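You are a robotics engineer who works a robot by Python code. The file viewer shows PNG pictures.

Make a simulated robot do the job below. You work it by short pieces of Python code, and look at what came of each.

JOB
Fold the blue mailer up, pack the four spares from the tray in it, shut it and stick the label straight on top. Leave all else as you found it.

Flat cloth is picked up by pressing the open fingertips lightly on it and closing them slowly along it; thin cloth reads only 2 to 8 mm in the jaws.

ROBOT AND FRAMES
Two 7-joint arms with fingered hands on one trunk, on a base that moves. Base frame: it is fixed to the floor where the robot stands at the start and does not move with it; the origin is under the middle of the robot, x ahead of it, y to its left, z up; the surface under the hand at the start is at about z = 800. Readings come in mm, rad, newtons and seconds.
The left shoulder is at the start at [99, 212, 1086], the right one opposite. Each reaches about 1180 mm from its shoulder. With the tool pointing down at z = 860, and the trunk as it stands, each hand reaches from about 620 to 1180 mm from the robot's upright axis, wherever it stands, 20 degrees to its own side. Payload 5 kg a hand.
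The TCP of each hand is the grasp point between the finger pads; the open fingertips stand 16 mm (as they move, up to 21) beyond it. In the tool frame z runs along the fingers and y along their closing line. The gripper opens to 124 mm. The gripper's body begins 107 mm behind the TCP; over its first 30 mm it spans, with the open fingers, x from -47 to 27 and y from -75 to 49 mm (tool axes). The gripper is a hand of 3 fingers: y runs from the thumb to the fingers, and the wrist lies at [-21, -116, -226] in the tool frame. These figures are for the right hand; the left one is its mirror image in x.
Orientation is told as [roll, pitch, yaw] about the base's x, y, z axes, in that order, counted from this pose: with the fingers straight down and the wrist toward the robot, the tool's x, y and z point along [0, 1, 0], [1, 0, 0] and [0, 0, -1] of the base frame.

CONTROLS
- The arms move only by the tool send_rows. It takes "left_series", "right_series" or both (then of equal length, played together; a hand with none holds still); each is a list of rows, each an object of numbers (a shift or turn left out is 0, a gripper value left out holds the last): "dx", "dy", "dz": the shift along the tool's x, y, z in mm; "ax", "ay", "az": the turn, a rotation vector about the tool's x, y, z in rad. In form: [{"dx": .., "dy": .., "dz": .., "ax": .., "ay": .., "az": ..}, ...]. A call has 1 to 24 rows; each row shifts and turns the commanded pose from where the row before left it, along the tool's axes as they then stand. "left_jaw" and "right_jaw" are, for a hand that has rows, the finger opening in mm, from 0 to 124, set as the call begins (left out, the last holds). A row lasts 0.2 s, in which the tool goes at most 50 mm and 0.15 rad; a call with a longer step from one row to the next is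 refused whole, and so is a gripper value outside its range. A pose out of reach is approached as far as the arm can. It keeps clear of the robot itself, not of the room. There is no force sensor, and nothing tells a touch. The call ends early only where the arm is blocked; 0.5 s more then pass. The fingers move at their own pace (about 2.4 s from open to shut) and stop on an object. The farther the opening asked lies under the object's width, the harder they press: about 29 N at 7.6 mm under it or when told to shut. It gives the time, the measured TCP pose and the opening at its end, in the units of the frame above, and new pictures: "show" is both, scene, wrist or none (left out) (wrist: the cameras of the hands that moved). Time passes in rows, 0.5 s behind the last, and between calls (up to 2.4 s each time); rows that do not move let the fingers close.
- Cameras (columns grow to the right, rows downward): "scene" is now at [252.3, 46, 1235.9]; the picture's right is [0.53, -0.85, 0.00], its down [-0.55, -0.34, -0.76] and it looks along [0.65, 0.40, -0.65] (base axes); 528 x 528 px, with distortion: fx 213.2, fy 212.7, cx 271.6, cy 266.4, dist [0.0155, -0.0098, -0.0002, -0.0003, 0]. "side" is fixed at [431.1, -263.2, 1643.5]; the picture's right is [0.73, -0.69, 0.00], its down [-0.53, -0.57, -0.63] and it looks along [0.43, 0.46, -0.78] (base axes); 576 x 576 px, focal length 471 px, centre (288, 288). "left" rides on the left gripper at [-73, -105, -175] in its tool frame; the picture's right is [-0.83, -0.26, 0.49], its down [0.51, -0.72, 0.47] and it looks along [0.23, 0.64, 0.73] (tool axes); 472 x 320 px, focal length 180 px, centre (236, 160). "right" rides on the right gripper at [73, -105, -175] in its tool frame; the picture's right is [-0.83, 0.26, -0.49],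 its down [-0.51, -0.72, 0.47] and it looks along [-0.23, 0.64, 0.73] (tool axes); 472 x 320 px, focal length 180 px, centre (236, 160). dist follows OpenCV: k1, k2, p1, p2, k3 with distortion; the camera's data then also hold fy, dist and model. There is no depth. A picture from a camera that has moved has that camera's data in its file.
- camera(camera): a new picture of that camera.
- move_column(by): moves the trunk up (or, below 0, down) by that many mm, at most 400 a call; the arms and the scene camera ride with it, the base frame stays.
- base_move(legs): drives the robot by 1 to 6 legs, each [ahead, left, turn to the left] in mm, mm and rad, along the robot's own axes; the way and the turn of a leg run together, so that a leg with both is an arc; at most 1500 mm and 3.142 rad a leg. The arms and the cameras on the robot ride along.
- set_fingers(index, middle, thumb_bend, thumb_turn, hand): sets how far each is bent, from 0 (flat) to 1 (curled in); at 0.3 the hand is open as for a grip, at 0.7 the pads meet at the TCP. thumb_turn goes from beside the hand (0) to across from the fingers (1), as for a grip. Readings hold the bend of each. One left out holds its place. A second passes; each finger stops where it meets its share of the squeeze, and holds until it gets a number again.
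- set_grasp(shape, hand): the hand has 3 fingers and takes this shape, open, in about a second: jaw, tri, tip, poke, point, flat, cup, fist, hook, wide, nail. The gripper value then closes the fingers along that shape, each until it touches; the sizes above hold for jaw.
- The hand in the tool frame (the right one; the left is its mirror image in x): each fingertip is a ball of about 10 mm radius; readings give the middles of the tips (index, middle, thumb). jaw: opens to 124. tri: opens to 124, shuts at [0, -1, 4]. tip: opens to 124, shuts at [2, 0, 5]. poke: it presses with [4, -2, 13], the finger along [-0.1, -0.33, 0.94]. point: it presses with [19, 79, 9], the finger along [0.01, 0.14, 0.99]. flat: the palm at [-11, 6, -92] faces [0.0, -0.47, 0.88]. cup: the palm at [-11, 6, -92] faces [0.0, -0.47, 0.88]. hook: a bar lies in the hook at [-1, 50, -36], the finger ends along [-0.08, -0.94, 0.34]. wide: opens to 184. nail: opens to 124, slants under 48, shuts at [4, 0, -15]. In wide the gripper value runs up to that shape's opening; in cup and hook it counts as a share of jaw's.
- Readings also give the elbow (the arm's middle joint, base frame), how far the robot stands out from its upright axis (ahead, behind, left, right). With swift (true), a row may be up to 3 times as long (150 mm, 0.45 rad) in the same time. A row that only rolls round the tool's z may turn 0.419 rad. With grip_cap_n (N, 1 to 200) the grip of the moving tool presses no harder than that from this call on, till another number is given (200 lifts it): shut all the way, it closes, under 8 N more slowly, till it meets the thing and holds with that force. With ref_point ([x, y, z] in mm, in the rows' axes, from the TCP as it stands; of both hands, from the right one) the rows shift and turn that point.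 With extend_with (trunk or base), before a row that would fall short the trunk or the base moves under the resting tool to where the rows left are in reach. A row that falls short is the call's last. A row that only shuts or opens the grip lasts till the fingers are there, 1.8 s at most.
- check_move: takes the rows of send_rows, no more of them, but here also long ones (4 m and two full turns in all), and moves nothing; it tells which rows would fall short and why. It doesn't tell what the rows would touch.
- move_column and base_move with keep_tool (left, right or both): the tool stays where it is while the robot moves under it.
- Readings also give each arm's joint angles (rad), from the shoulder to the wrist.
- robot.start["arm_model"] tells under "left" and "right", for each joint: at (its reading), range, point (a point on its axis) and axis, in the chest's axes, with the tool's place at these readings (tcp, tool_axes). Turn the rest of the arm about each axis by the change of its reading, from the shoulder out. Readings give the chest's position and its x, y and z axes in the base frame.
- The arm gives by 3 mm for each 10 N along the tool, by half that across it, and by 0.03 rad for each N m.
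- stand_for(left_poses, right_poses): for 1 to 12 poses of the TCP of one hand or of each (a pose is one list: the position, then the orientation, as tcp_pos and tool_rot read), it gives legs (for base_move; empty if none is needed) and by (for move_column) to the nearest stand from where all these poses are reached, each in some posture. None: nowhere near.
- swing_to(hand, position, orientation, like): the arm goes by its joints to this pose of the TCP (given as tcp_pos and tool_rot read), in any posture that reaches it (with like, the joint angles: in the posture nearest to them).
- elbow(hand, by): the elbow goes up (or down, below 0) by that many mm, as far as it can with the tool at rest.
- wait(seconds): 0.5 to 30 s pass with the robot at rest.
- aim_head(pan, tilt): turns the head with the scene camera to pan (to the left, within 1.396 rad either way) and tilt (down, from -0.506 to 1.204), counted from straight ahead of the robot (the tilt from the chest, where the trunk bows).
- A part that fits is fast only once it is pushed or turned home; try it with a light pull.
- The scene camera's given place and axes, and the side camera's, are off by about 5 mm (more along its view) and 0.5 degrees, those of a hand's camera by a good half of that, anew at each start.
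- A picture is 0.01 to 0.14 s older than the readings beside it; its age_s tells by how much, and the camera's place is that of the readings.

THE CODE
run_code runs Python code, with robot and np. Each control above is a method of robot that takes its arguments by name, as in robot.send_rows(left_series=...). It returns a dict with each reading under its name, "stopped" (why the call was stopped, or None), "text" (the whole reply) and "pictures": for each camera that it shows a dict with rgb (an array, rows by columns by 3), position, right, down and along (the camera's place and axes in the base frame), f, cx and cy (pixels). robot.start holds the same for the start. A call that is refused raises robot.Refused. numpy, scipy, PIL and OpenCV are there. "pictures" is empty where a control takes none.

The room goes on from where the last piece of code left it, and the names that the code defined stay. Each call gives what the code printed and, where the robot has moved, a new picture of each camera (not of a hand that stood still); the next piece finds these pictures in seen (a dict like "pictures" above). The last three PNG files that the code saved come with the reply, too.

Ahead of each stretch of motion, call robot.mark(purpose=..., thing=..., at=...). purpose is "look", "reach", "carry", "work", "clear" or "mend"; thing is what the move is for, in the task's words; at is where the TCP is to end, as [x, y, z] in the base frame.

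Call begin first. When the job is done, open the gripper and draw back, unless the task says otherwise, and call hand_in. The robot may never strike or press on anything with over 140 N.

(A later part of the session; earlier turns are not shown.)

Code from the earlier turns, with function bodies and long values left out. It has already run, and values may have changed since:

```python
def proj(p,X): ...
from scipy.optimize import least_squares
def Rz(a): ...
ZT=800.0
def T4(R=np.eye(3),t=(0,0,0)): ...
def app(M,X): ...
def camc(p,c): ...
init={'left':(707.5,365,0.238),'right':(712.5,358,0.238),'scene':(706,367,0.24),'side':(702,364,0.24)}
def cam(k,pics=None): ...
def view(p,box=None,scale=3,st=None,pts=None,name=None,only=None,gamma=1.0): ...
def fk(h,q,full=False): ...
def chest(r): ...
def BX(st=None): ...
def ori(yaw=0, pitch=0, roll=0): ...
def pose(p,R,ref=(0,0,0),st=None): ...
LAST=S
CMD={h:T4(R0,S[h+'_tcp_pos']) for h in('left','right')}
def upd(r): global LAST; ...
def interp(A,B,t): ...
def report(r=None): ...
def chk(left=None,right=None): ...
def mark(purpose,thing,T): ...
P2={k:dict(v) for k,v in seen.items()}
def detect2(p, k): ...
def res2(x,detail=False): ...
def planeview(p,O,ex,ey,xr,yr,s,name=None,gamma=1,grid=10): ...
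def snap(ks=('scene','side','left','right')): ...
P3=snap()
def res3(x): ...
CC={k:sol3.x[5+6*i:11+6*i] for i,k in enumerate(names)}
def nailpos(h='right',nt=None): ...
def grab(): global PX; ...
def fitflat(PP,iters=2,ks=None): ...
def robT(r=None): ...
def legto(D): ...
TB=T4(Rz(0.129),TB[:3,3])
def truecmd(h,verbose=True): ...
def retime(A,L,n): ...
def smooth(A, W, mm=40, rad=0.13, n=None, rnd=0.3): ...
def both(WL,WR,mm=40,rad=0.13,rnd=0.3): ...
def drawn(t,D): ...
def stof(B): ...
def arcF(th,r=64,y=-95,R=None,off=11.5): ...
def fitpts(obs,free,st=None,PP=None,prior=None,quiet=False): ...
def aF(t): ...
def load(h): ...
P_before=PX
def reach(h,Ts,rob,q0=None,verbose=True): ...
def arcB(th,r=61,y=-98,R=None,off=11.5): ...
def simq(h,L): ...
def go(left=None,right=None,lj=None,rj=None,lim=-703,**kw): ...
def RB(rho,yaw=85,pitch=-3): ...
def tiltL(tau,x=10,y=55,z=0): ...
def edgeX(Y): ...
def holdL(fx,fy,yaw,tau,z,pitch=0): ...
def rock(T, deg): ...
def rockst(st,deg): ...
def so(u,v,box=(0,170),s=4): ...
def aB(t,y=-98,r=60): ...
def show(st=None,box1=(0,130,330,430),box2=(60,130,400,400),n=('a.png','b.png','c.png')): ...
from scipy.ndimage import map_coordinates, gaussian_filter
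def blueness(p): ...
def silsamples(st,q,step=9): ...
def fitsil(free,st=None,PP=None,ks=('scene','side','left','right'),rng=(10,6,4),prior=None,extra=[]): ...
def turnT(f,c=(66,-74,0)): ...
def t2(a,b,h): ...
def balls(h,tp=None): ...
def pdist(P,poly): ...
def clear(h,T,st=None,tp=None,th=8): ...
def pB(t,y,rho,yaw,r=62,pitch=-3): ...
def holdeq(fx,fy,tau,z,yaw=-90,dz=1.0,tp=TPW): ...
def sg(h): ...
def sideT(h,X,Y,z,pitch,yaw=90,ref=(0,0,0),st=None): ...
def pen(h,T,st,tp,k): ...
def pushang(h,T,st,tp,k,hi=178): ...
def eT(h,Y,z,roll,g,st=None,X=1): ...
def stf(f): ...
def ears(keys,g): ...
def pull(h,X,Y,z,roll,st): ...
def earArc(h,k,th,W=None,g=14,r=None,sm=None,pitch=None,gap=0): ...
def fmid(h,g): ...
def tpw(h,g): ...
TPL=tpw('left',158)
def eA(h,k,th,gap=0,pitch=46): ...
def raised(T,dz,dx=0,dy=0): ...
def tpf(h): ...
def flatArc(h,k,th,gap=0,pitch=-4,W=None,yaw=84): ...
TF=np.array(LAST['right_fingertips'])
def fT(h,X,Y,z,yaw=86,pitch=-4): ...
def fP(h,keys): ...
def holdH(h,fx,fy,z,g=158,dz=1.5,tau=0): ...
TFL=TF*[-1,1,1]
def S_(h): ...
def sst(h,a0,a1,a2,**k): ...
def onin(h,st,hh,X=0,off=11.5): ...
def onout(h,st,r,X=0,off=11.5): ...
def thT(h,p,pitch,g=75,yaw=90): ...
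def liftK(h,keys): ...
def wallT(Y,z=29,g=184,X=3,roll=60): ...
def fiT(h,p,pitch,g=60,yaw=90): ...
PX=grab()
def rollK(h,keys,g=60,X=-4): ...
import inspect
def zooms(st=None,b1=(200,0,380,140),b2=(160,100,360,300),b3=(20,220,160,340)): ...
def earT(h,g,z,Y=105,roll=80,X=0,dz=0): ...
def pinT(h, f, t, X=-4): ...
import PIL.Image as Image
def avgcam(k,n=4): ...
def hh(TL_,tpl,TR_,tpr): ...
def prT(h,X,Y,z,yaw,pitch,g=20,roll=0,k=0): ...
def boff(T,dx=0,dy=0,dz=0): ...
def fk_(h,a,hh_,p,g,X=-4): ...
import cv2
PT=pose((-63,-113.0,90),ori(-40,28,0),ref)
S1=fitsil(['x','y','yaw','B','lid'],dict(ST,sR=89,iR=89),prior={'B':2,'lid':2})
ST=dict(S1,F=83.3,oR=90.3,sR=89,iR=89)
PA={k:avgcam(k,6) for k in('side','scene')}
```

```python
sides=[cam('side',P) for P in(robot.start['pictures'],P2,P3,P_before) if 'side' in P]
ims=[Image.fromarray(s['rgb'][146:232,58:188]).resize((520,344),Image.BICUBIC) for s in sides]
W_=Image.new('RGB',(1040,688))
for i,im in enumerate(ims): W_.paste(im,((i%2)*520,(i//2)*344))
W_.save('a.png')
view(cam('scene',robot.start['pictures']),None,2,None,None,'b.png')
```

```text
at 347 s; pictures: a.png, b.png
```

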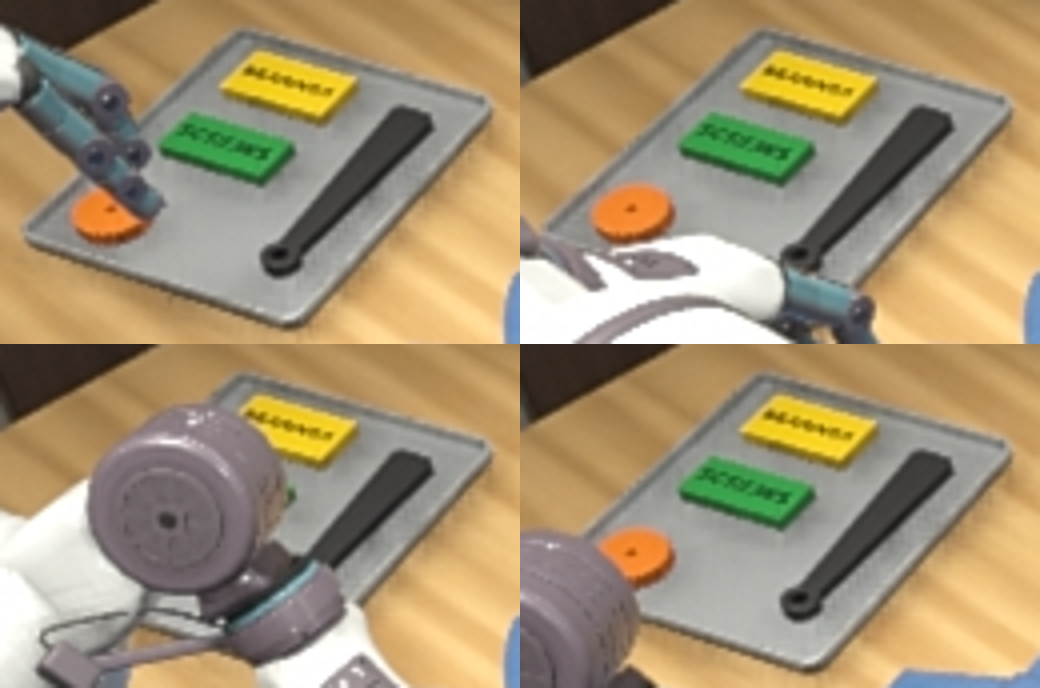

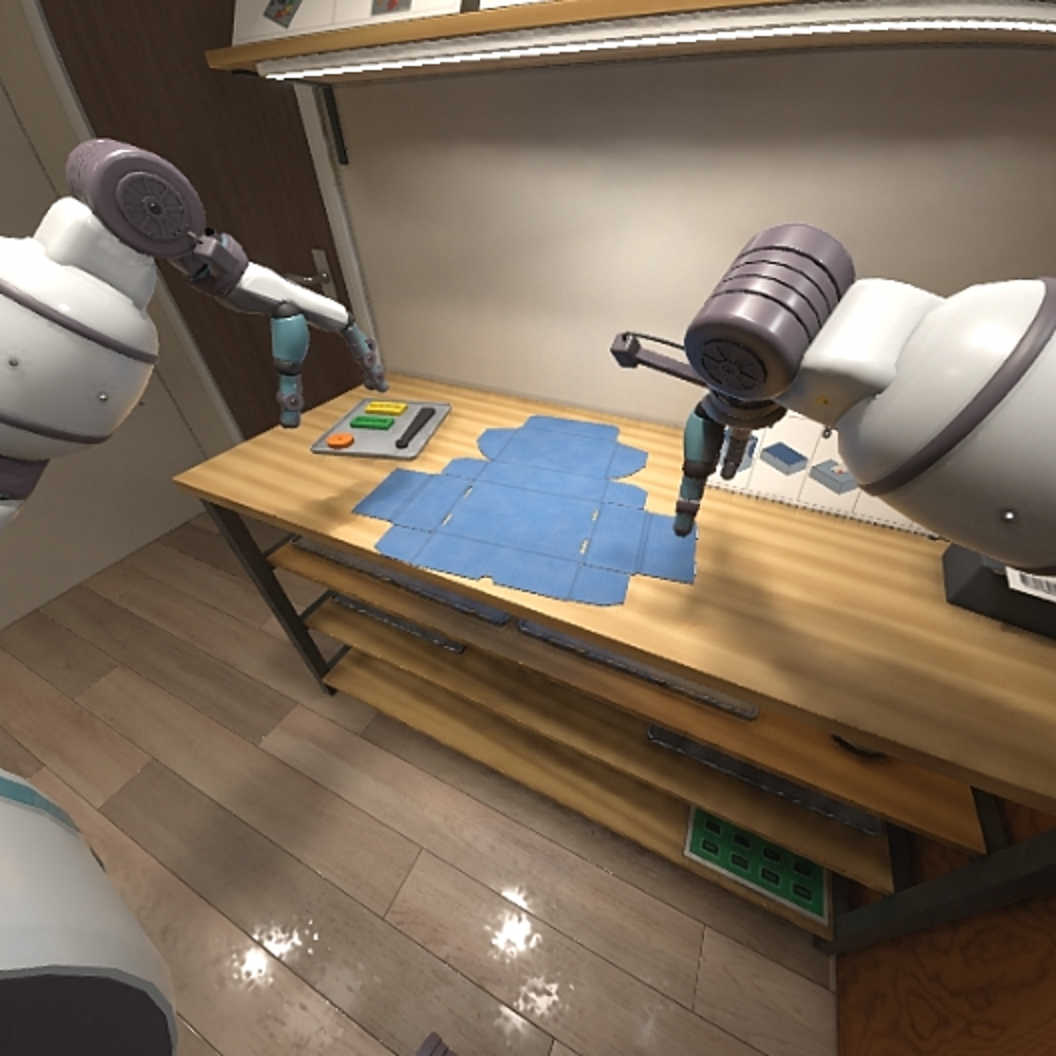

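```python
from scipy.optimize import minimize
from scipy.spatial import ConvexHull
from scipy.ndimage import label as cclabel, binary_fill_holes, binary_dilation
VS={'side':cam('side',P_before),'side2':cam('side',P2),'side0':cam('side',robot.start['pictures']),'scene':cam('scene',PA),'scene0':cam('scene',robot.start['pictures'])}
def soft(p,kind,c,R=30):
    u,v=np.round(proj(p,c)).astype(int); a=p['rgb'][v-R:v+R,u-R:u+R].astype(float); r,g,b=a[...,0],a[...,1],a[...,2]; s=a.sum(-1)+10
    f={'green':(g-r)/s/0.22,'yellow':((r+g)/2-b)/s/0.36*(r>0.9*g)*(g>0.72*r),'orange':(r-b)/s/0.45*(g<0.66*r),'black':(125-a.mean(-1))/75*(np.ptp(a,axis=-1)<30)}[kind]
    m=f>0.5; lb,n=cclabel(m); yy,xx=np.nonzero(m); i=np.argmin((yy-R)**2+(xx-R)**2); m=binary_fill_holes(lb==lb[yy[i],xx[i]])
    from scipy.ndimage import binary_erosion
    out=np.clip(f,0,1)*binary_dilation(m); out[binary_erosion(m)]=1
    return out,(u-R,v-R)
def hullmask(p,P,o,R=30,S=6):
    m=np.zeros((2*R*S,2*R*S),np.uint8)
    for Q in P:
        q=(proj(p,Q)-o)*S-0.5; q=q[ConvexHull(q).vertices]; cv2.fillConvexPoly(m,np.round(q*16).astype(np.int32),1,shift=4)
    return m.reshape(2*R,S,2*R,S).mean((1,3))
ZTR=803
def prism(x,y,yaw,pts,h): 
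    P=np.array(pts)@Rz(yaw)[:2,:2].T+(x,y); return np.r_[np.c_[P,np.full(len(P),ZTR)],np.c_[P,np.full(len(P),ZTR+h)]]
circ=lambda r,cx=0:[(cx+r*np.cos(t),r*np.sin(t)) for t in np.linspace(0,2*np.pi,20,endpoint=False)]
MOD={'green':(lambda v:[prism(v[0],v[1],v[2]/100,[(a*v[3]/2,b*v[4]/2) for a in(-1,1) for b in(-1,1)],v[5])],[795,832,38,42,85,12],['side','side2','scene','scene0']),
'yellow':(lambda v:[prism(v[0],v[1],v[2]/100,[(a*v[3]/2,b*v[4]/2) for a in(-1,1) for b in(-1,1)],v[5])],[862,856,38,55,82,12],['side','side2','scene','scene0']),
'orange':(lambda v:[prism(v[0],v[1],0,circ(v[2]/2),v[3])],[698,828,54,10],['side2','scene','scene0']),
'black':(lambda v:[prism(v[0],v[1],v[2]/100,[(-v[3]/2+12,-v[4]/2),(-v[3]/2+12,v[4]/2),(v[3]/2,-v[5]/2),(v[3]/2,v[5]/2)],v[7]),prism(v[0],v[1],v[2]/100,circ(v[6]/2,-v[3]/2+v[6]/2),v[7])],[840,742,38,175,18,30,26,8],['side','side0','scene','scene0'])}
OBJ={}
for k,(f,v0,vs) in MOD.items():
    M=[(VS[n],)+soft(VS[n],k,np.array([v0[0],v0[1],808.])) for n in vs]
    rs=lambda v:np.concatenate([gaussian_filter(hullmask(p,f(v),o)-m,0.8).ravel() for p,m,o in M])
    s=least_squares(rs,np.array(v0,float),diff_step=None,jac=lambda v:np.array([(rs(v+e)-rs(v-e))/1.2 for e in np.eye(len(v))*0.6]).T,max_nfev=25)
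    OBJ[k]=s.x; print(k,np.round(s.x,1),round(s.cost,1),'TB',np.round(app(np.linalg.inv(TB),(s.x[0],s.x[1],800)))[:2])
def ovl(p,box,sc,name):
    im=cv2.resize(p['rgb'][box[1]:box[3],box[0]:box[2]],None,fx=sc,fy=sc,interpolation=cv2.INTER_CUBIC)
    for k in OBJ:
        for Q in MOD[k][0](OBJ[k]):
            for H in(Q[:len(Q)//2],Q[len(Q)//2:]):
                q=(proj(p,H)-box[:2])*sc; q=q[ConvexHull(q).vertices]; cv2.polylines(im,[np.round(q).astype(np.int32)],True,(255,0,255),1)
    Image.fromarray(im).save(name)
ovl(VS['side'],(58,146,188,232),9,'a.png'); ovl(VS['scene'],(138,220,218,272),14,'b.png')
```

```text
green [807.7 824.6  41.5  36.9  82.1  10.8] 1.6 TB [321. 427.]
yellow [875.7 852.1  41.8  41.4  79.1  13.7] 4.0 TB [392. 445.]
orange [716.  815.4  46.1   7.8] 1.8 TB [229. 430.]
black [842.4 729.   41.5 172.4  10.   28.2  21.2  10.8] 1.4 TB [343. 328.]
at 347 s; pictures: a.png, b.png
```

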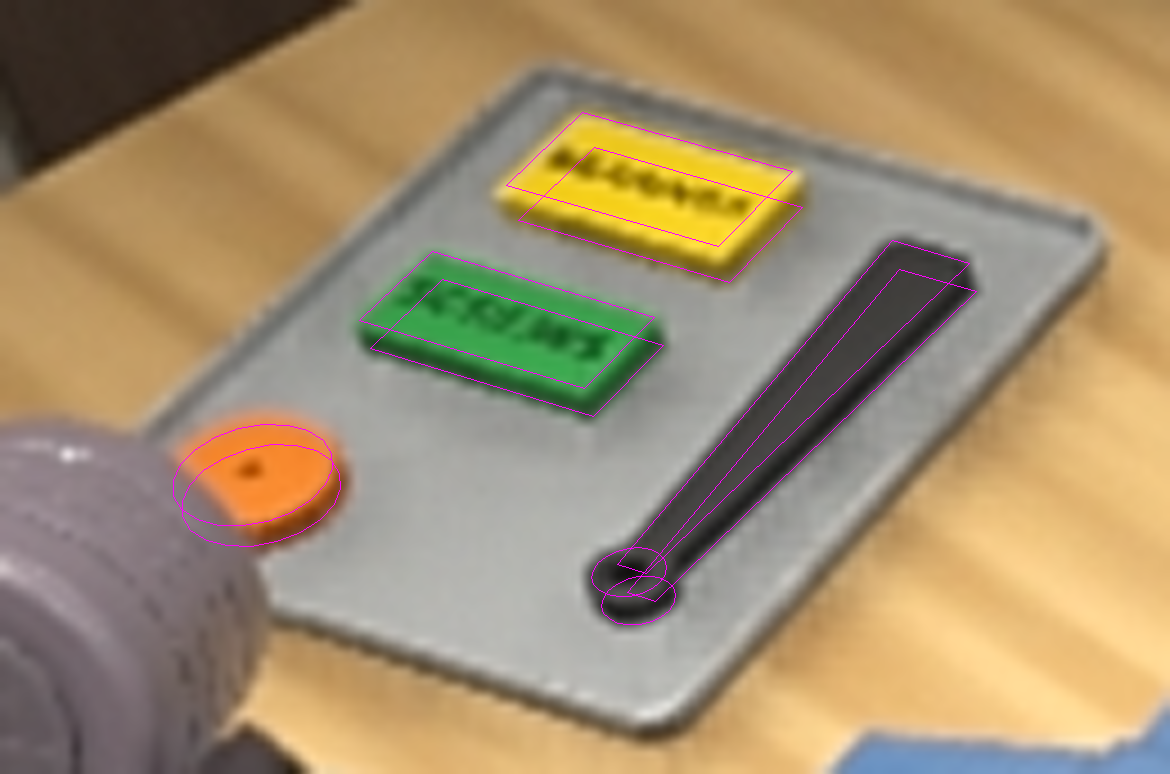

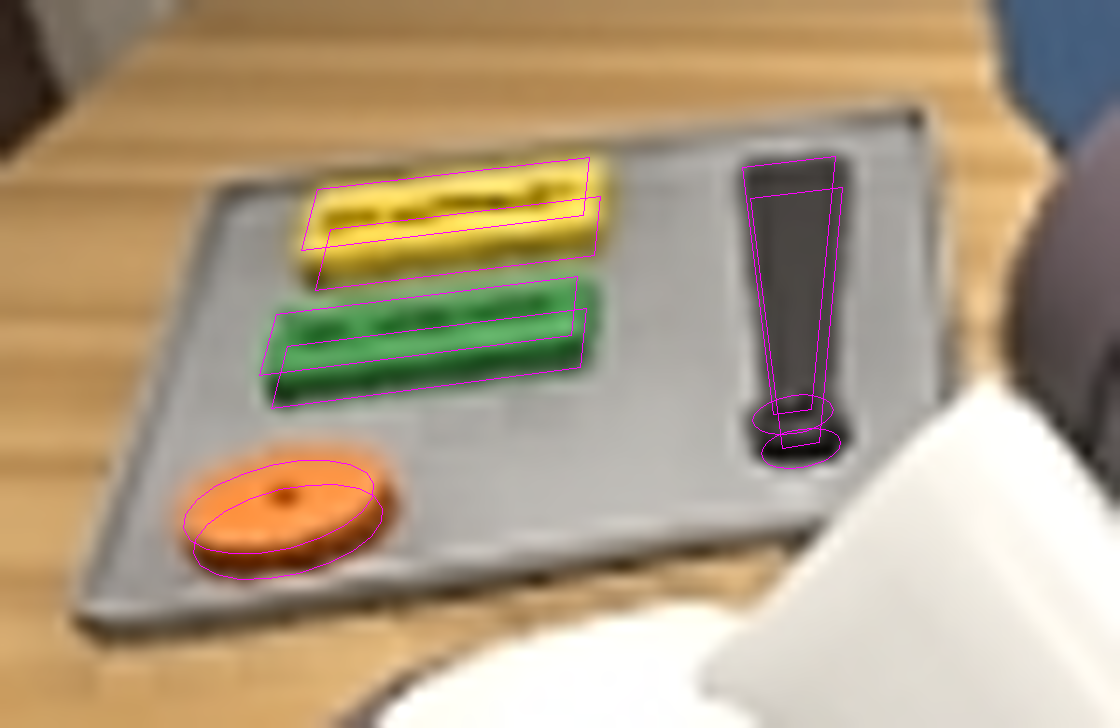

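```python
print(TF,TFL,TPL)
def wpose(p,yawdeg,pitch=0,roll=0,ref=(0,0,0)):
    R=ori(yawdeg,pitch,roll); return T4(R,np.array(p,float)-R@np.array(ref,float))
C=np.linalg.inv(chest(LAST))
def tryik(h,T,q0=None,back=0):
    T=raised(T,0,-back*np.cos(.125),-back*np.sin(.125))
    L=smooth(CMD[h],[raised(T,60),T]); o=simq(h,L)[-1]; return np.round(o[0],2),np.round(o[1],3),np.round(o[2],2),np.round(o[3])
for n,T in[('yellow',wpose((876,852,819),24)),('gear',wpose((717,816,819),15)),('arm',wpose((850,732,819),-66))]:
    for b in(0,100): print(n,b,tryik('left',T,back=b))
for n,T in[('backstop',sideT('right',95,70,55,48,90))]:
    for b in(0,100): print(n,b,tryik('right',T,back=b))
S2=fitsil(['dL','dR','lid','tuck'],ST)
```

```text
[[ 15.7 114.2 -25.7]
 [-16.4 129.7 -22.8]
 [ 51.2  69.1 -57.1]] [[-15.7 114.2 -25.7]
 [ 16.4 129.7 -22.8]
 [-51.2  69.1 -57.1]] [(-8.5, 89.0, np.float64(-7.5)), (15.5, 89.0, np.float64(-7.5)), (0, -89.5, np.float64(-8.2))]
yellow 0 (array([ 1.98,  0.35, -0.58,  0.45,  0.51, -1.08,  0.23]), np.float64(0.0), np.float64(0.41), array([-162.,  374.,  210.]))
yellow 100 (array([ 1.68,  0.55, -0.53,  1.14,  0.51, -1.38,  0.45]), np.float64(0.0), np.float64(0.63), array([-238.,  465.,  101.]))
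gear 0 (array([ 1.56,  0.68, -0.49,  1.38,  0.66, -1.4 ,  0.37]), np.float64(0.0), np.float64(0.6), array([-290.,  518.,   79.]))
gear 100 (array([ 1.38,  0.81, -0.44,  1.72,  0.7 , -1.5 ,  0.52]), np.float64(0.0), np.float64(0.51), array([-356.,  565.,   56.]))
arm 0 (array([ 2.01,  0.37, -0.76,  0.43,  1.41, -1.53, -1.32]), np.float64(0.192), np.float64(0.4), array([-162.,  378.,  223.]))
arm 100 (array([ 1.88,  0.5 , -0.75,  0.78,  1.48, -1.53, -1.14]), np.float64(0.0), np.float64(0.48), array([-195.,  436.,  170.]))
backstop 0 (array([ 1.9 ,  0.22, -0.83,  0.38,  2.33, -1.6 , -1.62]), np.float64(0.0), np.float64(0.35), array([-157., -274.,  166.]))
backstop 100 (array([ 1.65,  0.53, -0.81,  1.09,  2.38, -1.35, -1.41]), np.float64(0.0), np.float64(0.48), array([-240., -411.,   80.]))
dL=-0.0(1) dR=-16.2(3) lid=-2.5(0) tuck=2.1(2) | n 273 med 0.28
at 347 s; pictures: none, as the robot has not moved
```

```python
grab()
from PIL import Image
for k in ['scene','side']:
    im=Image.fromarray(PX[k]['rgb']); im=im.resize((im.width*2,im.height*2),Image.LANCZOS); im.save(k+'_full.png')
```

```text
at 347 s; pictures: scene_full.png, side_full.png
```

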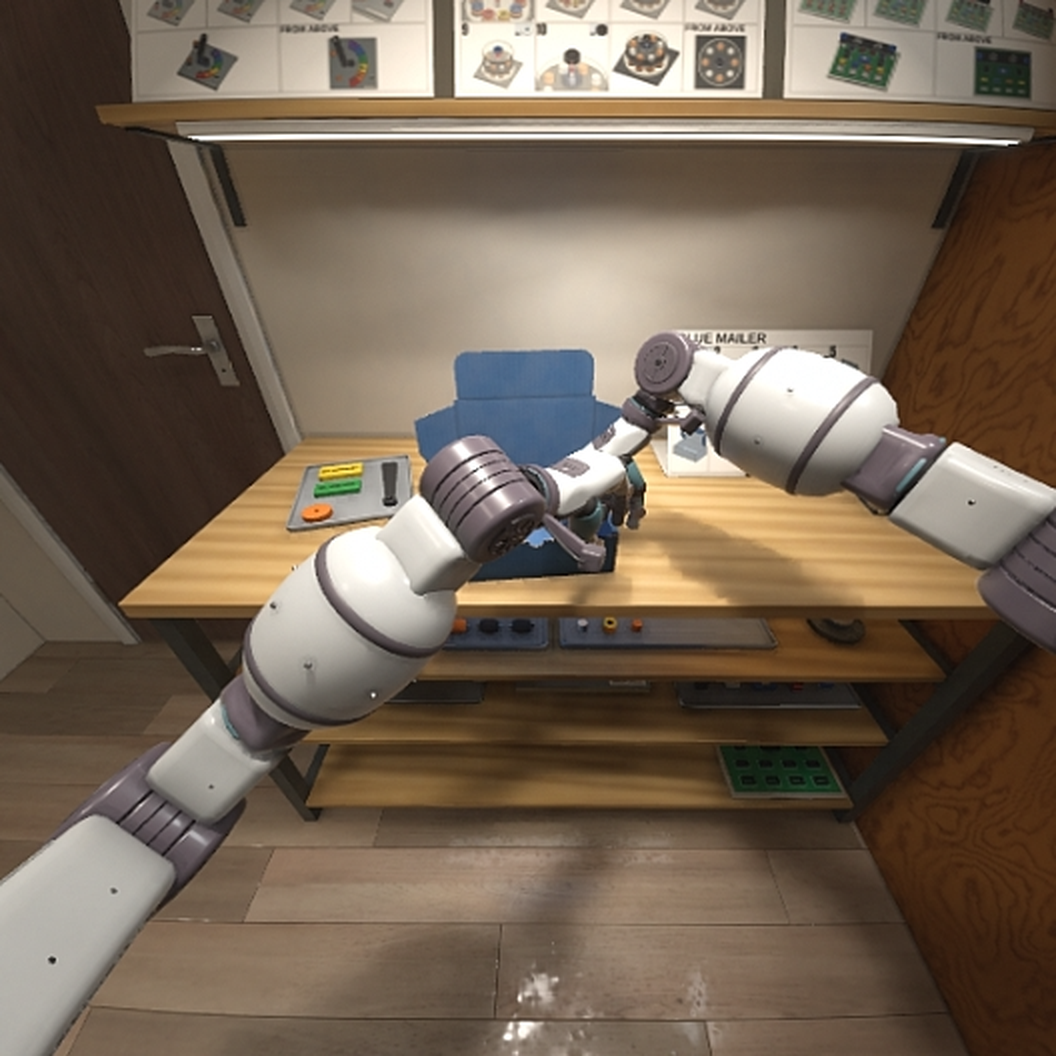

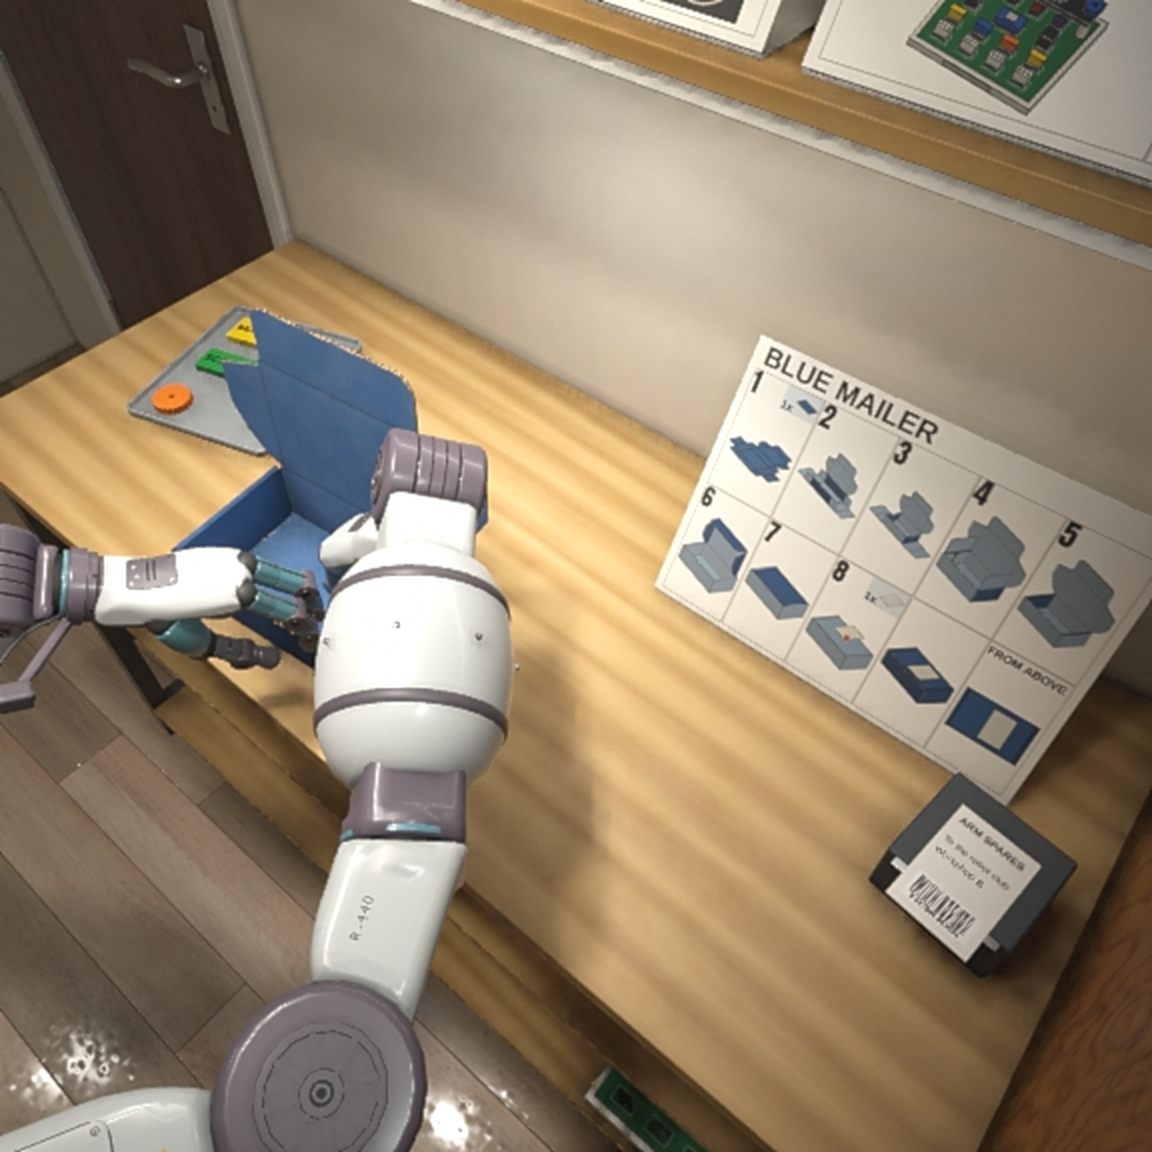

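```python
def topview(p,c,yaw,xr,yr,z,s,name=None,gamma=1,grid=20,pts=None):
    # up in the picture = direction yaw ; coordinates relative to c
    ex=np.array([np.cos(yaw),np.sin(yaw),0]); ey=np.array([-np.sin(yaw),np.cos(yaw),0])
    a=xr[1]-(np.arange(int((xr[1]-xr[0])*s))+.5)/s; b=yr[1]-(np.arange(int((yr[1]-yr[0])*s))+.5)/s
    B_,A_=np.meshgrid(b,a); W=np.array([c[0],c[1],z])+A_[...,None]*ex+B_[...,None]*ey
    uv=(proj(p,W)-0.5).astype(np.float32); rgb=(255*(p['rgb']/255.)**gamma).astype(np.uint8)
    im=cv2.remap(rgb,uv[...,0],uv[...,1],cv2.INTER_CUBIC)
    for x in range(int(np.ceil(xr[0]/grid))*grid,int(xr[1])+1,grid):
        r_=int((xr[1]-x)*s); cv2.putText(im,str(x),(2,r_+4),0,0.4,(255,0,0),1)
        for y in range(int(np.ceil(yr[0]/grid))*grid,int(yr[1])+1,grid):
            c_=int((yr[1]-y)*s); cv2.drawMarker(im,(c_,r_),(255,0,0),cv2.MARKER_CROSS,5,1); cv2.putText(im,str(y),(c_-12,12),0,0.4,(255,0,0),1)
    for P in (pts if pts is not None else []):
        d=np.array([P[0]-c[0],P[1]-c[1],0]); cv2.circle(im,(int((yr[1]-d@ey)*s),int((xr[1]-d@ex)*s)),int((P[3] if len(P)>3 else 2)*s),(0,0,255),1,cv2.LINE_AA)
    if name: Image.fromarray(im).save(name)
    return im
ps=camc(avgcam('scene',6),CC['scene']); pd_=camc(avgcam('side',6),CC['side'])
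a=topview(ps,(717,816),0.415,(-70,240),(-200,80),810,2.6)
b=topview(pd_,(717,816),0.415,(-70,240),(-200,80),810,2.6)
Image.fromarray(np.hstack([a,b])).save('a.png')
a=view(ps,(135,220,215,275),10); b=view(pd_,(55,145,185,235),6.15)
Image.fromarray(np.vstack([a[:,:799],b[:,:799]])).save('b.png')
print(ZT)
```

```text
800.0
at 347 s; pictures: a.png, b.png
```

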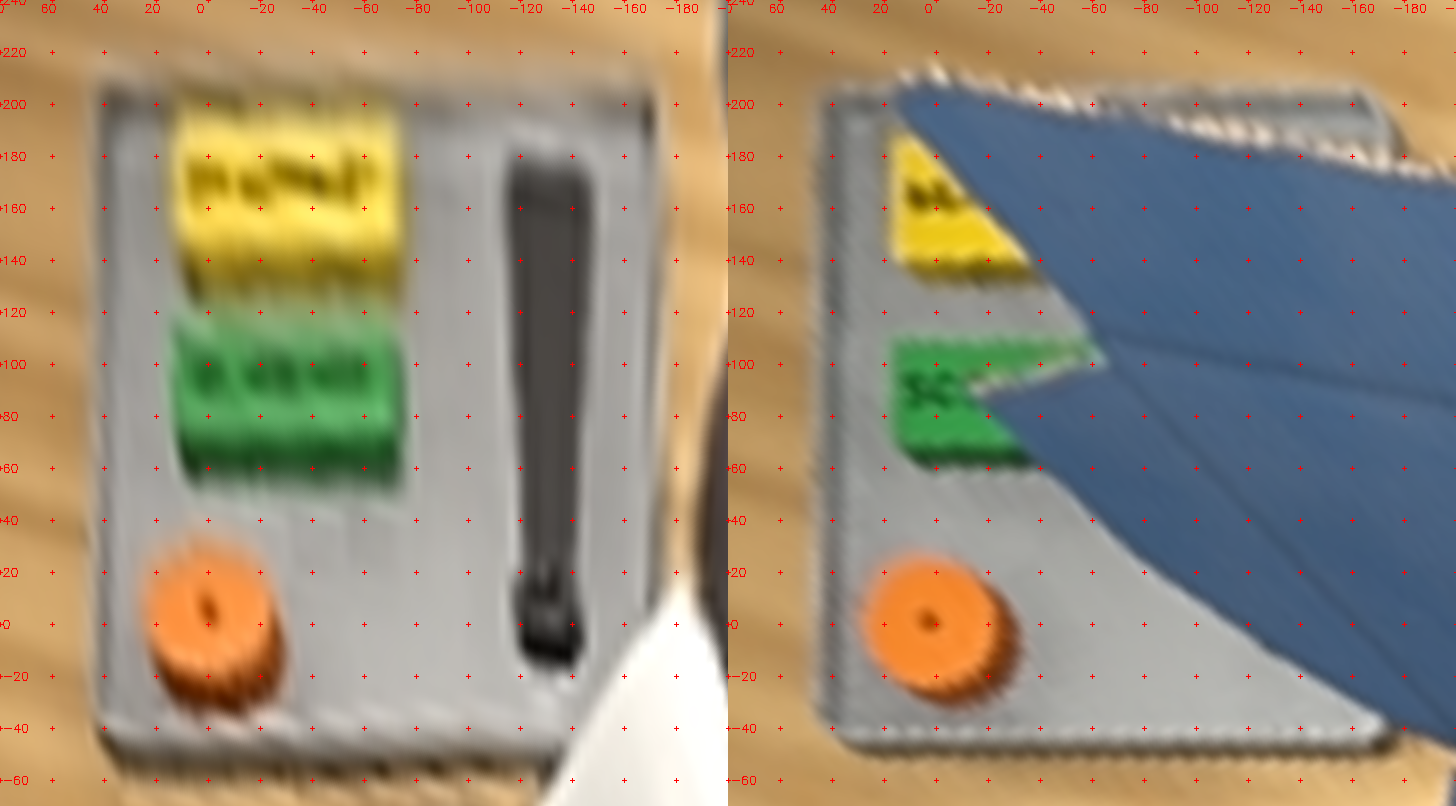

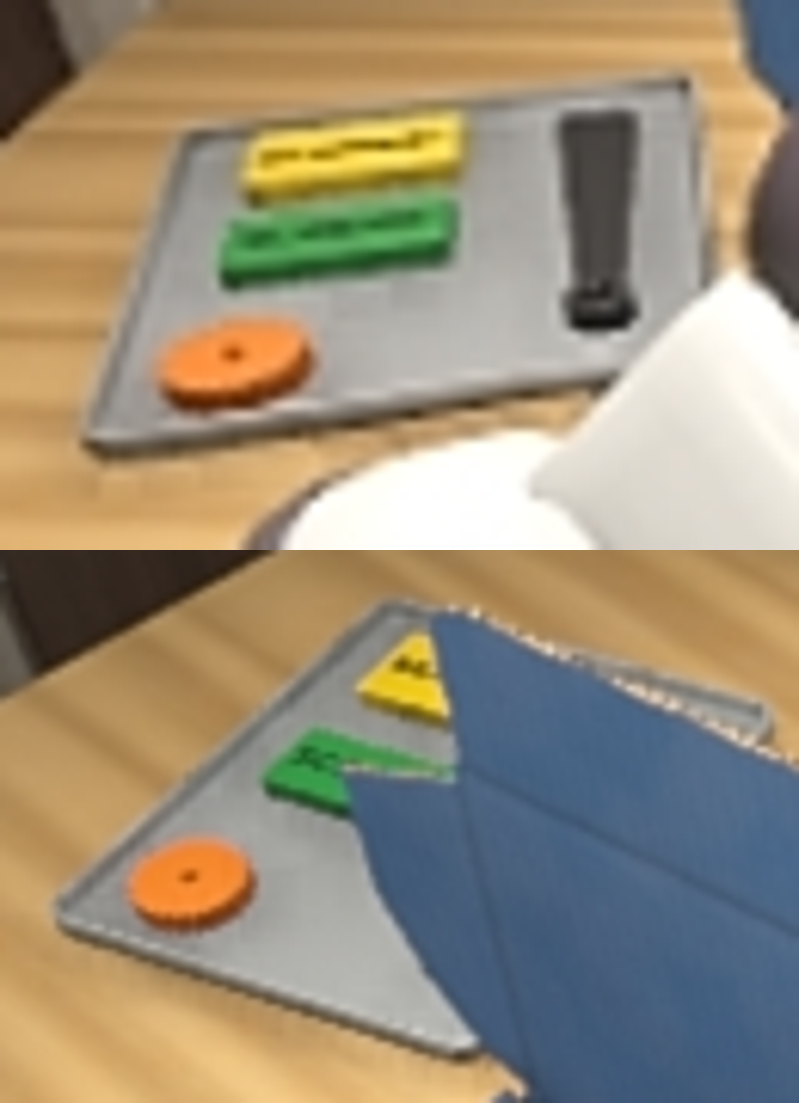

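```python
Bi=np.linalg.inv(BX())
hd=np.array([np.cos(.125),np.sin(.125),0])
def armcaps(h,q,C=None):
    C=chest(LAST) if C is None else C
    P=app(C,fk(h,q,True)[1]); return P
def blocked(h,q,T,targets,campos,C=None):
    P=armcaps(h,q,C); W=app(T,[(-21*(1 if h=='right' else -1),-116,-226)])[0]
    S=[(P[0]*(1-t)+P[3]*t,65) for t in np.linspace(0,1,12)]+[(P[3]*(1-t)+W*t,78 if .35<t<.8 else 55) for t in np.linspace(0,1,14)]+[(app(T,[b[1]])[0],b[2]) for b in balls(h)]
    out=[]
    for X in targets:
        d=X-campos; L=np.linalg.norm(d); d=d/L; m=1e9
        for c,r in S:
            t=np.clip((c-campos)@d,0,L); m=min(m,np.linalg.norm(campos+t*d-c)-r)
        out.append(round(m))
    return out
tg=app(BX(),[(-77,-120,0),(-77,-120,80),(77,-120,80),(0,-110,10),(0,0,0),(77,-175,170)])
C2=T4(np.eye(3),hd*100)@chest(LAST)
for p,yw,pt in [((0,-290,170),60,30),((0,-300,150),45,45),((20,-300,150),45,55),((-20,-320,130),30,55),((0,-290,140),60,55),((30,-280,150),30,60),((30,-280,150),10,60)]:
    Tf=pose(p,ori(yw,pt)); T=Tf.copy(); T[:3,3]-=hd*100
    L=smooth(CMD['right'],[raised(CMD['right'],110),T]); o=simq('right',L)
    print(p,yw,pt,len(L),'e',round(max(x[1] for x in o),3),'m',round(min(x[2] for x in o),2),'elb',np.round(o[-1][3]),round(min(x[3][1] for x in o)),np.round(o[-1][0],2),blocked('right',o[-1][0],Tf,tg,cam('side',PX)['position'],C2))
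TLh=wpose((717,816,885),-21); T=TLh.copy(); T[:3,3]-=hd*100
L=smooth(CMD['left'],[T]); o=simq('left',L); print(len(L),[round(x[1],3) for x in o],np.round(o[-1][0],2),np.round(o[-1][3]))
for t in L: print(np.round(app(Bi,t[:3,3])),clear('left',t,tp=tpw('left',60),th=15))
print(np.round(app(np.linalg.inv(TB),(-168,284,800))))
```

```text
(0, -290, 170) 60 30 9 e 0.0 m 0.51 elb [-404. -615.  197.] -615 [ 1.71  1.13 -0.87  1.68  2.2  -0.96 -0.86] [107, 128, 33, 92, 134, 15]
(0, -300, 150) 45 45 12 e 0.0 m 0.51 elb [-477. -640.  177.] -640 [ 1.39  1.25 -0.71  1.85  2.35 -0.49 -0.99] [118, 129, 54, 89, 145, 46]
(20, -300, 150) 45 55 13 e 0.0 m 0.34 elb [-470. -618.  115.] -618 [ 1.2   1.13 -0.5   1.79  2.52 -0.49 -1.24] [136, 145, 67, 104, 160, 54]
(-20, -320, 130) 30 55 14 e 0.0 m 0.41 elb [-543. -645.  142.] -651 [ 0.89  1.26 -0.33  2.02  2.45 -0.11 -1.17] [107, 124, 79, 88, 150, 85]
(0, -290, 140) 60 55 12 e 0.0 m 0.24 elb [-444. -603.  104.] -603 [ 1.27  1.07 -0.53  1.65  2.62 -0.83 -1.34] [136, 135, 54, 91, 142, 56]
(30, -280, 150) 30 60 14 e 0.0 m 0.5 elb [-487. -619.  104.] -627 [ 1.11  1.13 -0.5   1.96  2.14 -0.06 -0.91] [88, 113, 54, 76, 136, 39]
(30, -280, 150) 10 60 16 e 0.0 m 0.38 elb [-489. -572.   18.] -622 [ 0.96  0.94 -0.31  2.14  0.02 -0.46  0.96] [39, 72, 42, 41, 105, 36]
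13 [np.float64(0.0), np.float64(0.0), np.float64(0.0), np.float64(0.0), np.float64(0.0), np.float64(0.0), np.float64(0.0), np.float64(0.0), np.float64(0.0), np.float64(0.0), np.float64(0.0), np.float64(0.0), np.float64(0.0)] [ 1.53  0.9  -0.47  1.55  1.22 -1.43 -0.17] [-349.  593.  116.]
[-102.  -51.  106.] 
[-91. -13. 104.] 
[-80.  24. 103.] F:thT+12
[-69.  62. 101.] F:thD+11,thT+2
[-58. 100.  99.] F:thD+7,thT-4 eFL:thD+9,thT-2 oL:thD+9,thT-1 sL:thD+12,thT+3 iL:thD+14,thT+6
[-47. 137.  97.] oL:idxT+15,midT+12 sL:idxT+12,midT+12 iL:idxT+12,midT+15
[-36. 175.  96.] 
[-24. 213.  94.] 
[-13. 250.  92.] 
[ -2. 288.  90.] 
[  9. 326.  89.] 
[ 20. 363.  87.] 
[ 31. 401.  85.] 
[-716.   16.    0.]
at 347 s; pictures: none, as the robot has not moved
```

```python
Tf=pose((0,-290,170),ori(60,30)); TRp=Tf.copy(); TRp[:3,3]-=hd*100
TLh=wpose((717,816,890),-21); T=TLh.copy(); T[:3,3]-=hd*100
W1=interp(CMD['left'],T,0.3); W1=raised(W1,35,-25)
LL,LR=both([W1,T],[raised(CMD['right'],110),TRp],mm=44)
bad=False
for a,b in zip(LL,LR):
    print(np.round(app(Bi,a[:3,3])),clear('left',a,tp=tpw('left',60),th=12),'|',np.round(app(Bi,b[:3,3])),clear('right',b,th=6),hh(a,tpw('left',60),b,LAST['right_fingertips']))
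chk(LL,LR)
```

```text
[-108.  -47.  116.]  | [ -12. -120.   76.]  LmidD-Rpalm +24
[-103.   -5.  125.]  | [ -12. -120.  106.]  LmidD-RidxP +31
[-96.  37. 131.]  | [ -14. -122.  135.]  LidxD-RidxP +48
[-85.  79. 131.]  | [ -23. -139.  152.]  LidxP-RidxP +86
[-72. 120. 128.]  | [ -32. -157.  158.]  LidxP-RidxP +142
[-57. 160. 123.]  | [ -42. -174.  160.]  LidxP-RidxP +205
[-43. 200. 118.]  | [ -52. -192.  162.]  LidxP-RidxP +269
[-28. 240. 112.]  | [ -61. -209.  164.]  LidxP-RidxP +335
[-13. 281. 107.]  | [ -71. -227.  165.]  LidxP-RidxP +402
[  2. 321. 101.]  | [ -80. -245.  167.]  LidxP-RidxP +470
[ 17. 361.  96.]  | [ -90. -262.  168.]  LidxP-RidxT +536
[ 31. 401.  90.]  | [ -99. -280.  170.]  LidxP-RidxT +600
every row is in reach
left fingertips at the last pose, as now bent (base frame): [[635.0, 787.0, 886.0], [643.0, 808.0, 886.0], [594.0, 811.0, 888.0]]
right fingertips at the last pose, as now bent (base frame): [[647.0, 151.0, 986.0], [670.0, 145.0, 987.0], [633.0, 76.0, 944.0]]
at 347 s; pictures: scene, side
```

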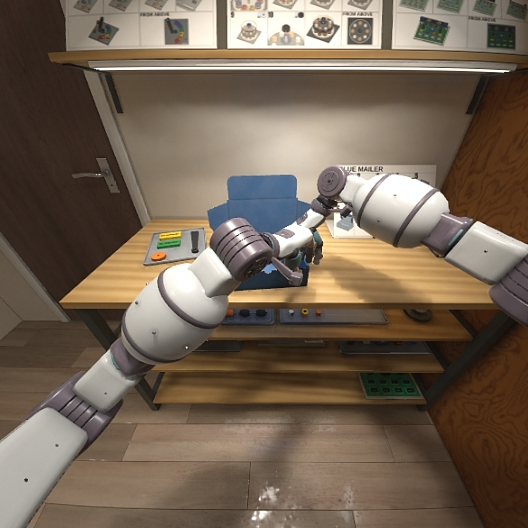

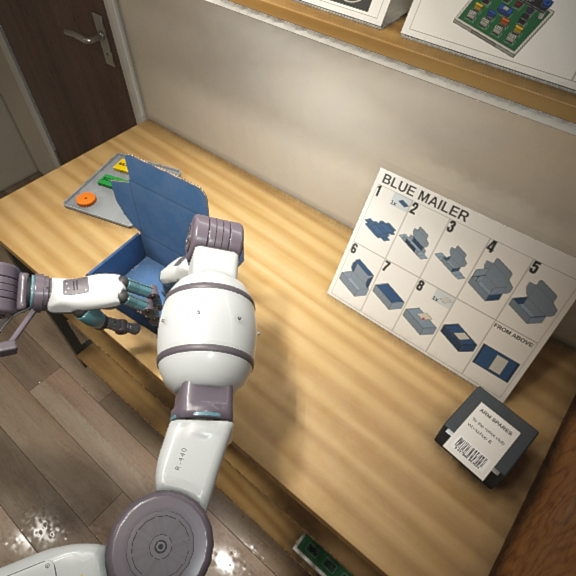

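```python
mark('reach','orange gear spare',TLh)
r=go(LL,LR,lj=60); report()
if not r['stopped']:
    r=upd(robot.base_move(legs=[[100,0,0]])); print(r['text'][:1500])
    truecmd('left'); truecmd('right'); report()
```

```text
right elbow y min/end -615 -615
right elbow now [-401. -618.  199.]
left tcp [ 30.9 397.9  91.3] err [-0.5 -3.   1.3] [-0.002  0.     0.006] gap 57.8 q [1.52, 0.88, -0.43, 1.56, 1.19, -1.46, -0.16]
    tips(box) [[59.0, 370.2, 86.4], [72.0, 389.2, 86.4], [-3.2, 420.2, 89.2]] tool [[-7.5, 38.8, 5.0], [15.5, 39.1, 4.9], [-0.3, -40.7, 2.1]] [0.51, 0.51, 0.53, 1.0]
right tcp [ -99.4 -280.1  170.2] err [ 0.1 -0.1  0.2] [-0.007  0.002 -0.006] gap 66.7 q [1.72, 1.13, -0.87, 1.68, 2.19, -0.95, -0.85]
    tips(box) [[-86.3, -242.2, 186.6], [-65.2, -253.3, 187.4], [-117.2, -311.8, 145.5]] tool [[7.8, 42.3, 5.1], [-16.0, 43.6, 5.0], [-0.6, -43.8, 3.5]] [0.49, 0.49, 0.48, 1.0]
t: 352.2
left_tcp_pos: [717.9, 811.7, 891.6]
left_tool_rot: [-0.002, -0.004, -0.363]
left_finger_gap: 58.2
left_shape: jaw
left_bend: [0.51, 0.51, 0.53, 1.0]
left_fingertips: [[-7.5, 38.8, 5.0], [15.5, 39.1, 4.9], [-0.3, -40.7, 2.1]]
left_joint angles: [1.525, 0.878, -0.428, 1.559, 1.194, -1.457, -0.162]
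left_elbow: [227.8, 910.9, 908.7]
right_tcp_pos: [741.6, 122.7, 971.1]
right_tool_rot: [-0.002, -0.516, 1.267]
right_finger_gap: 66.7
right_shape: wide
right_bend: [0.49, 0.49, 0.48, 1.0]
right_fingertips: [[7.8, 42.3, 5.1], [-16.0, 43.6, 5.0], [-0.6, -43.8, 3.5]]
right_joint angles: [1.721, 1.134, -0.874, 1.682, 2.189, -0.951, -0.848]
right_elbow: [322.4, -292.3, 998.2]
trunk travel left (down, up): [-272.0, 292.0]
robot x, y, heading: [-66.4, 301.5, 0.129]
stands out: [927.0, 298.0, 661.0, 722.0]
chest position: [16.3, 309.7, 1094.0]
chest axes: [[0.7999, 0.1004, -0.5917], [-0.1245, 0.9922, 0.0], [0.5871, 0.0737, 0.8062]]
head pan, tilt: [0.0, 0.62]
left 6 shift from my record [101.3   9.4   0.8] [-0.001 -0.008 -0.   ]
right 6 shift from my record [100.9  12.4   0.3] [-0.004  0.001 -0.006]
left tcp [130.7 386.5  91.6] err [-1.4 -0.9  0.8] [-0.001  0.005  0.004] gap 58.2 q [1.52, 0.88, -0.43, 1.56, 1.19, -1.46, -0.16]
    tips(box) [[158.9, 358.7, 86.8], [171.9, 377.7, 86.8], [96.7, 408.9, 89.3]] tool [[-7.5, 38.8, 5.0], [15.5, 39.1, 4.9], [-0.3, -40.7, 2.1]] [0.51, 0.51, 0.53, 1.0]
right tcp [   0.  -290.4  171.1] err [-1.6  0.1  0.8] [-0.003  0.001 -0.   ] gap 66.7 q [1.72, 1.13, -0.87, 1.68, 2.19, -0.95, -0.85]
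    tips(box) [[13.2, -252.5, 187.5], [34.2, -263.6, 188.3], [-17.8, -322.1, 146.4]] tool [[7.8, 42.3, 5.1], [-16.0, 43.6, 5.0], [-0.6, -43.8, 3.5]] [0.49, 0.49, 0.48, 1.0]
at 352 s; pictures: scene, right, left, side
```

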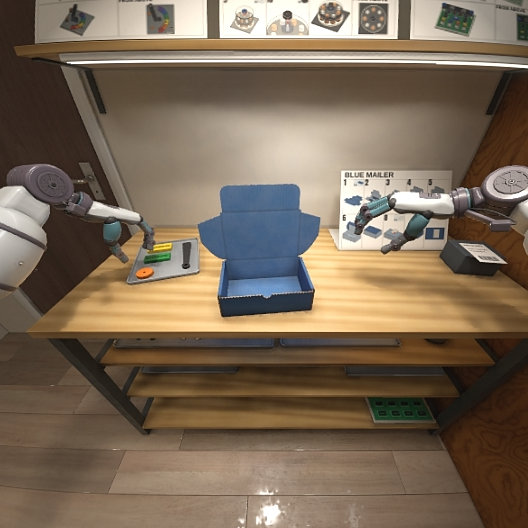

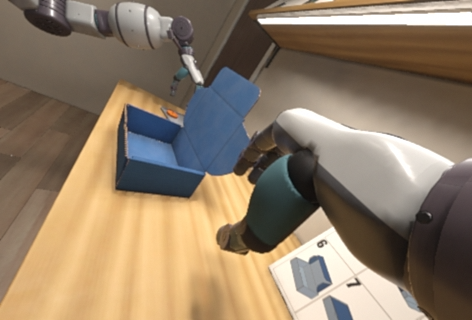

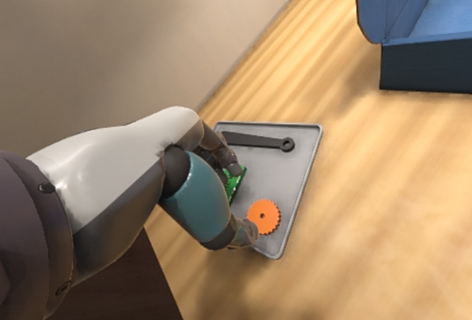

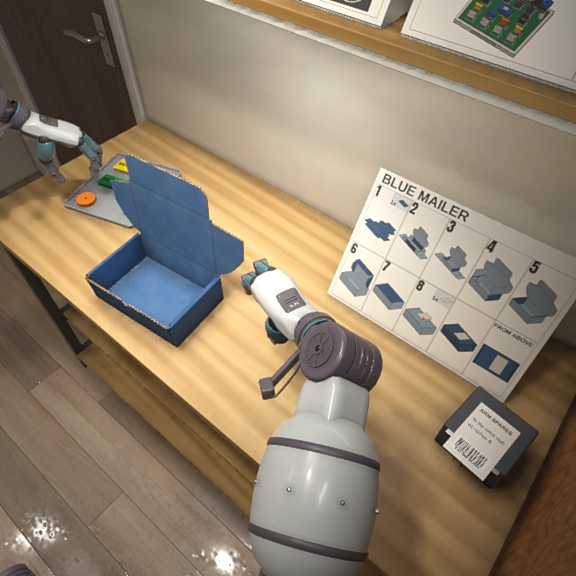

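```python
PX={k:avgcam(k,5) for k in ('scene','side','left','right')}
fr=['x','y','yaw','F','B','lid','tuck','dL','dR','oL','oR']
s1=fitsil(fr,ST,ks=('side',)); s2=fitsil(fr,ST,ks=('scene',)); s3=fitsil(fr,ST,ks=('scene','side','left','right'))
a=view(cam('side',PX),(70,140,260,360),5,st=s3,gamma=0.8); b=view(cam('scene',PX),(185,175,335,325),7.33,st=None,gamma=0.7)
Image.fromarray(np.hstack([a[:1099],b[:1099]])).save('a.png')
view(cam('left',PX),(200,105,340,275),7,name='b.png')
view(cam('right',PX),(100,55,280,210),6,name='c.png',gamma=0.8)
```

```text
x=676.4(0) y=408.6(0) yaw=0.217(0.004) F=90.2(1) B=89.8(1) lid=-3.1(1) tuck=3.2(1) dL=1.5(2) dR=-10.9(2) oL=93.1(0) oR=93.2(2) | n 217 med 0.26
x=679.8(1) y=406.0(1) yaw=0.231(0.008) F=93.3(6) B=95.3(2) lid=-10.5(4) tuck=8.0(4) dL=-7.3(4) dR=-16.6(3) oL=89.8(1) oR=91.0(1) | n 158 med 0.22
x=676.6(0) y=408.2(0) yaw=0.218(0.003) F=90.1(1) B=90.7(1) lid=-4.2(1) tuck=3.2(1) dL=1.3(1) dR=-12.7(2) oL=92.4(0) oR=88.9(1) | n 534 med 0.38
at 352 s; pictures: b.png, c.png
```

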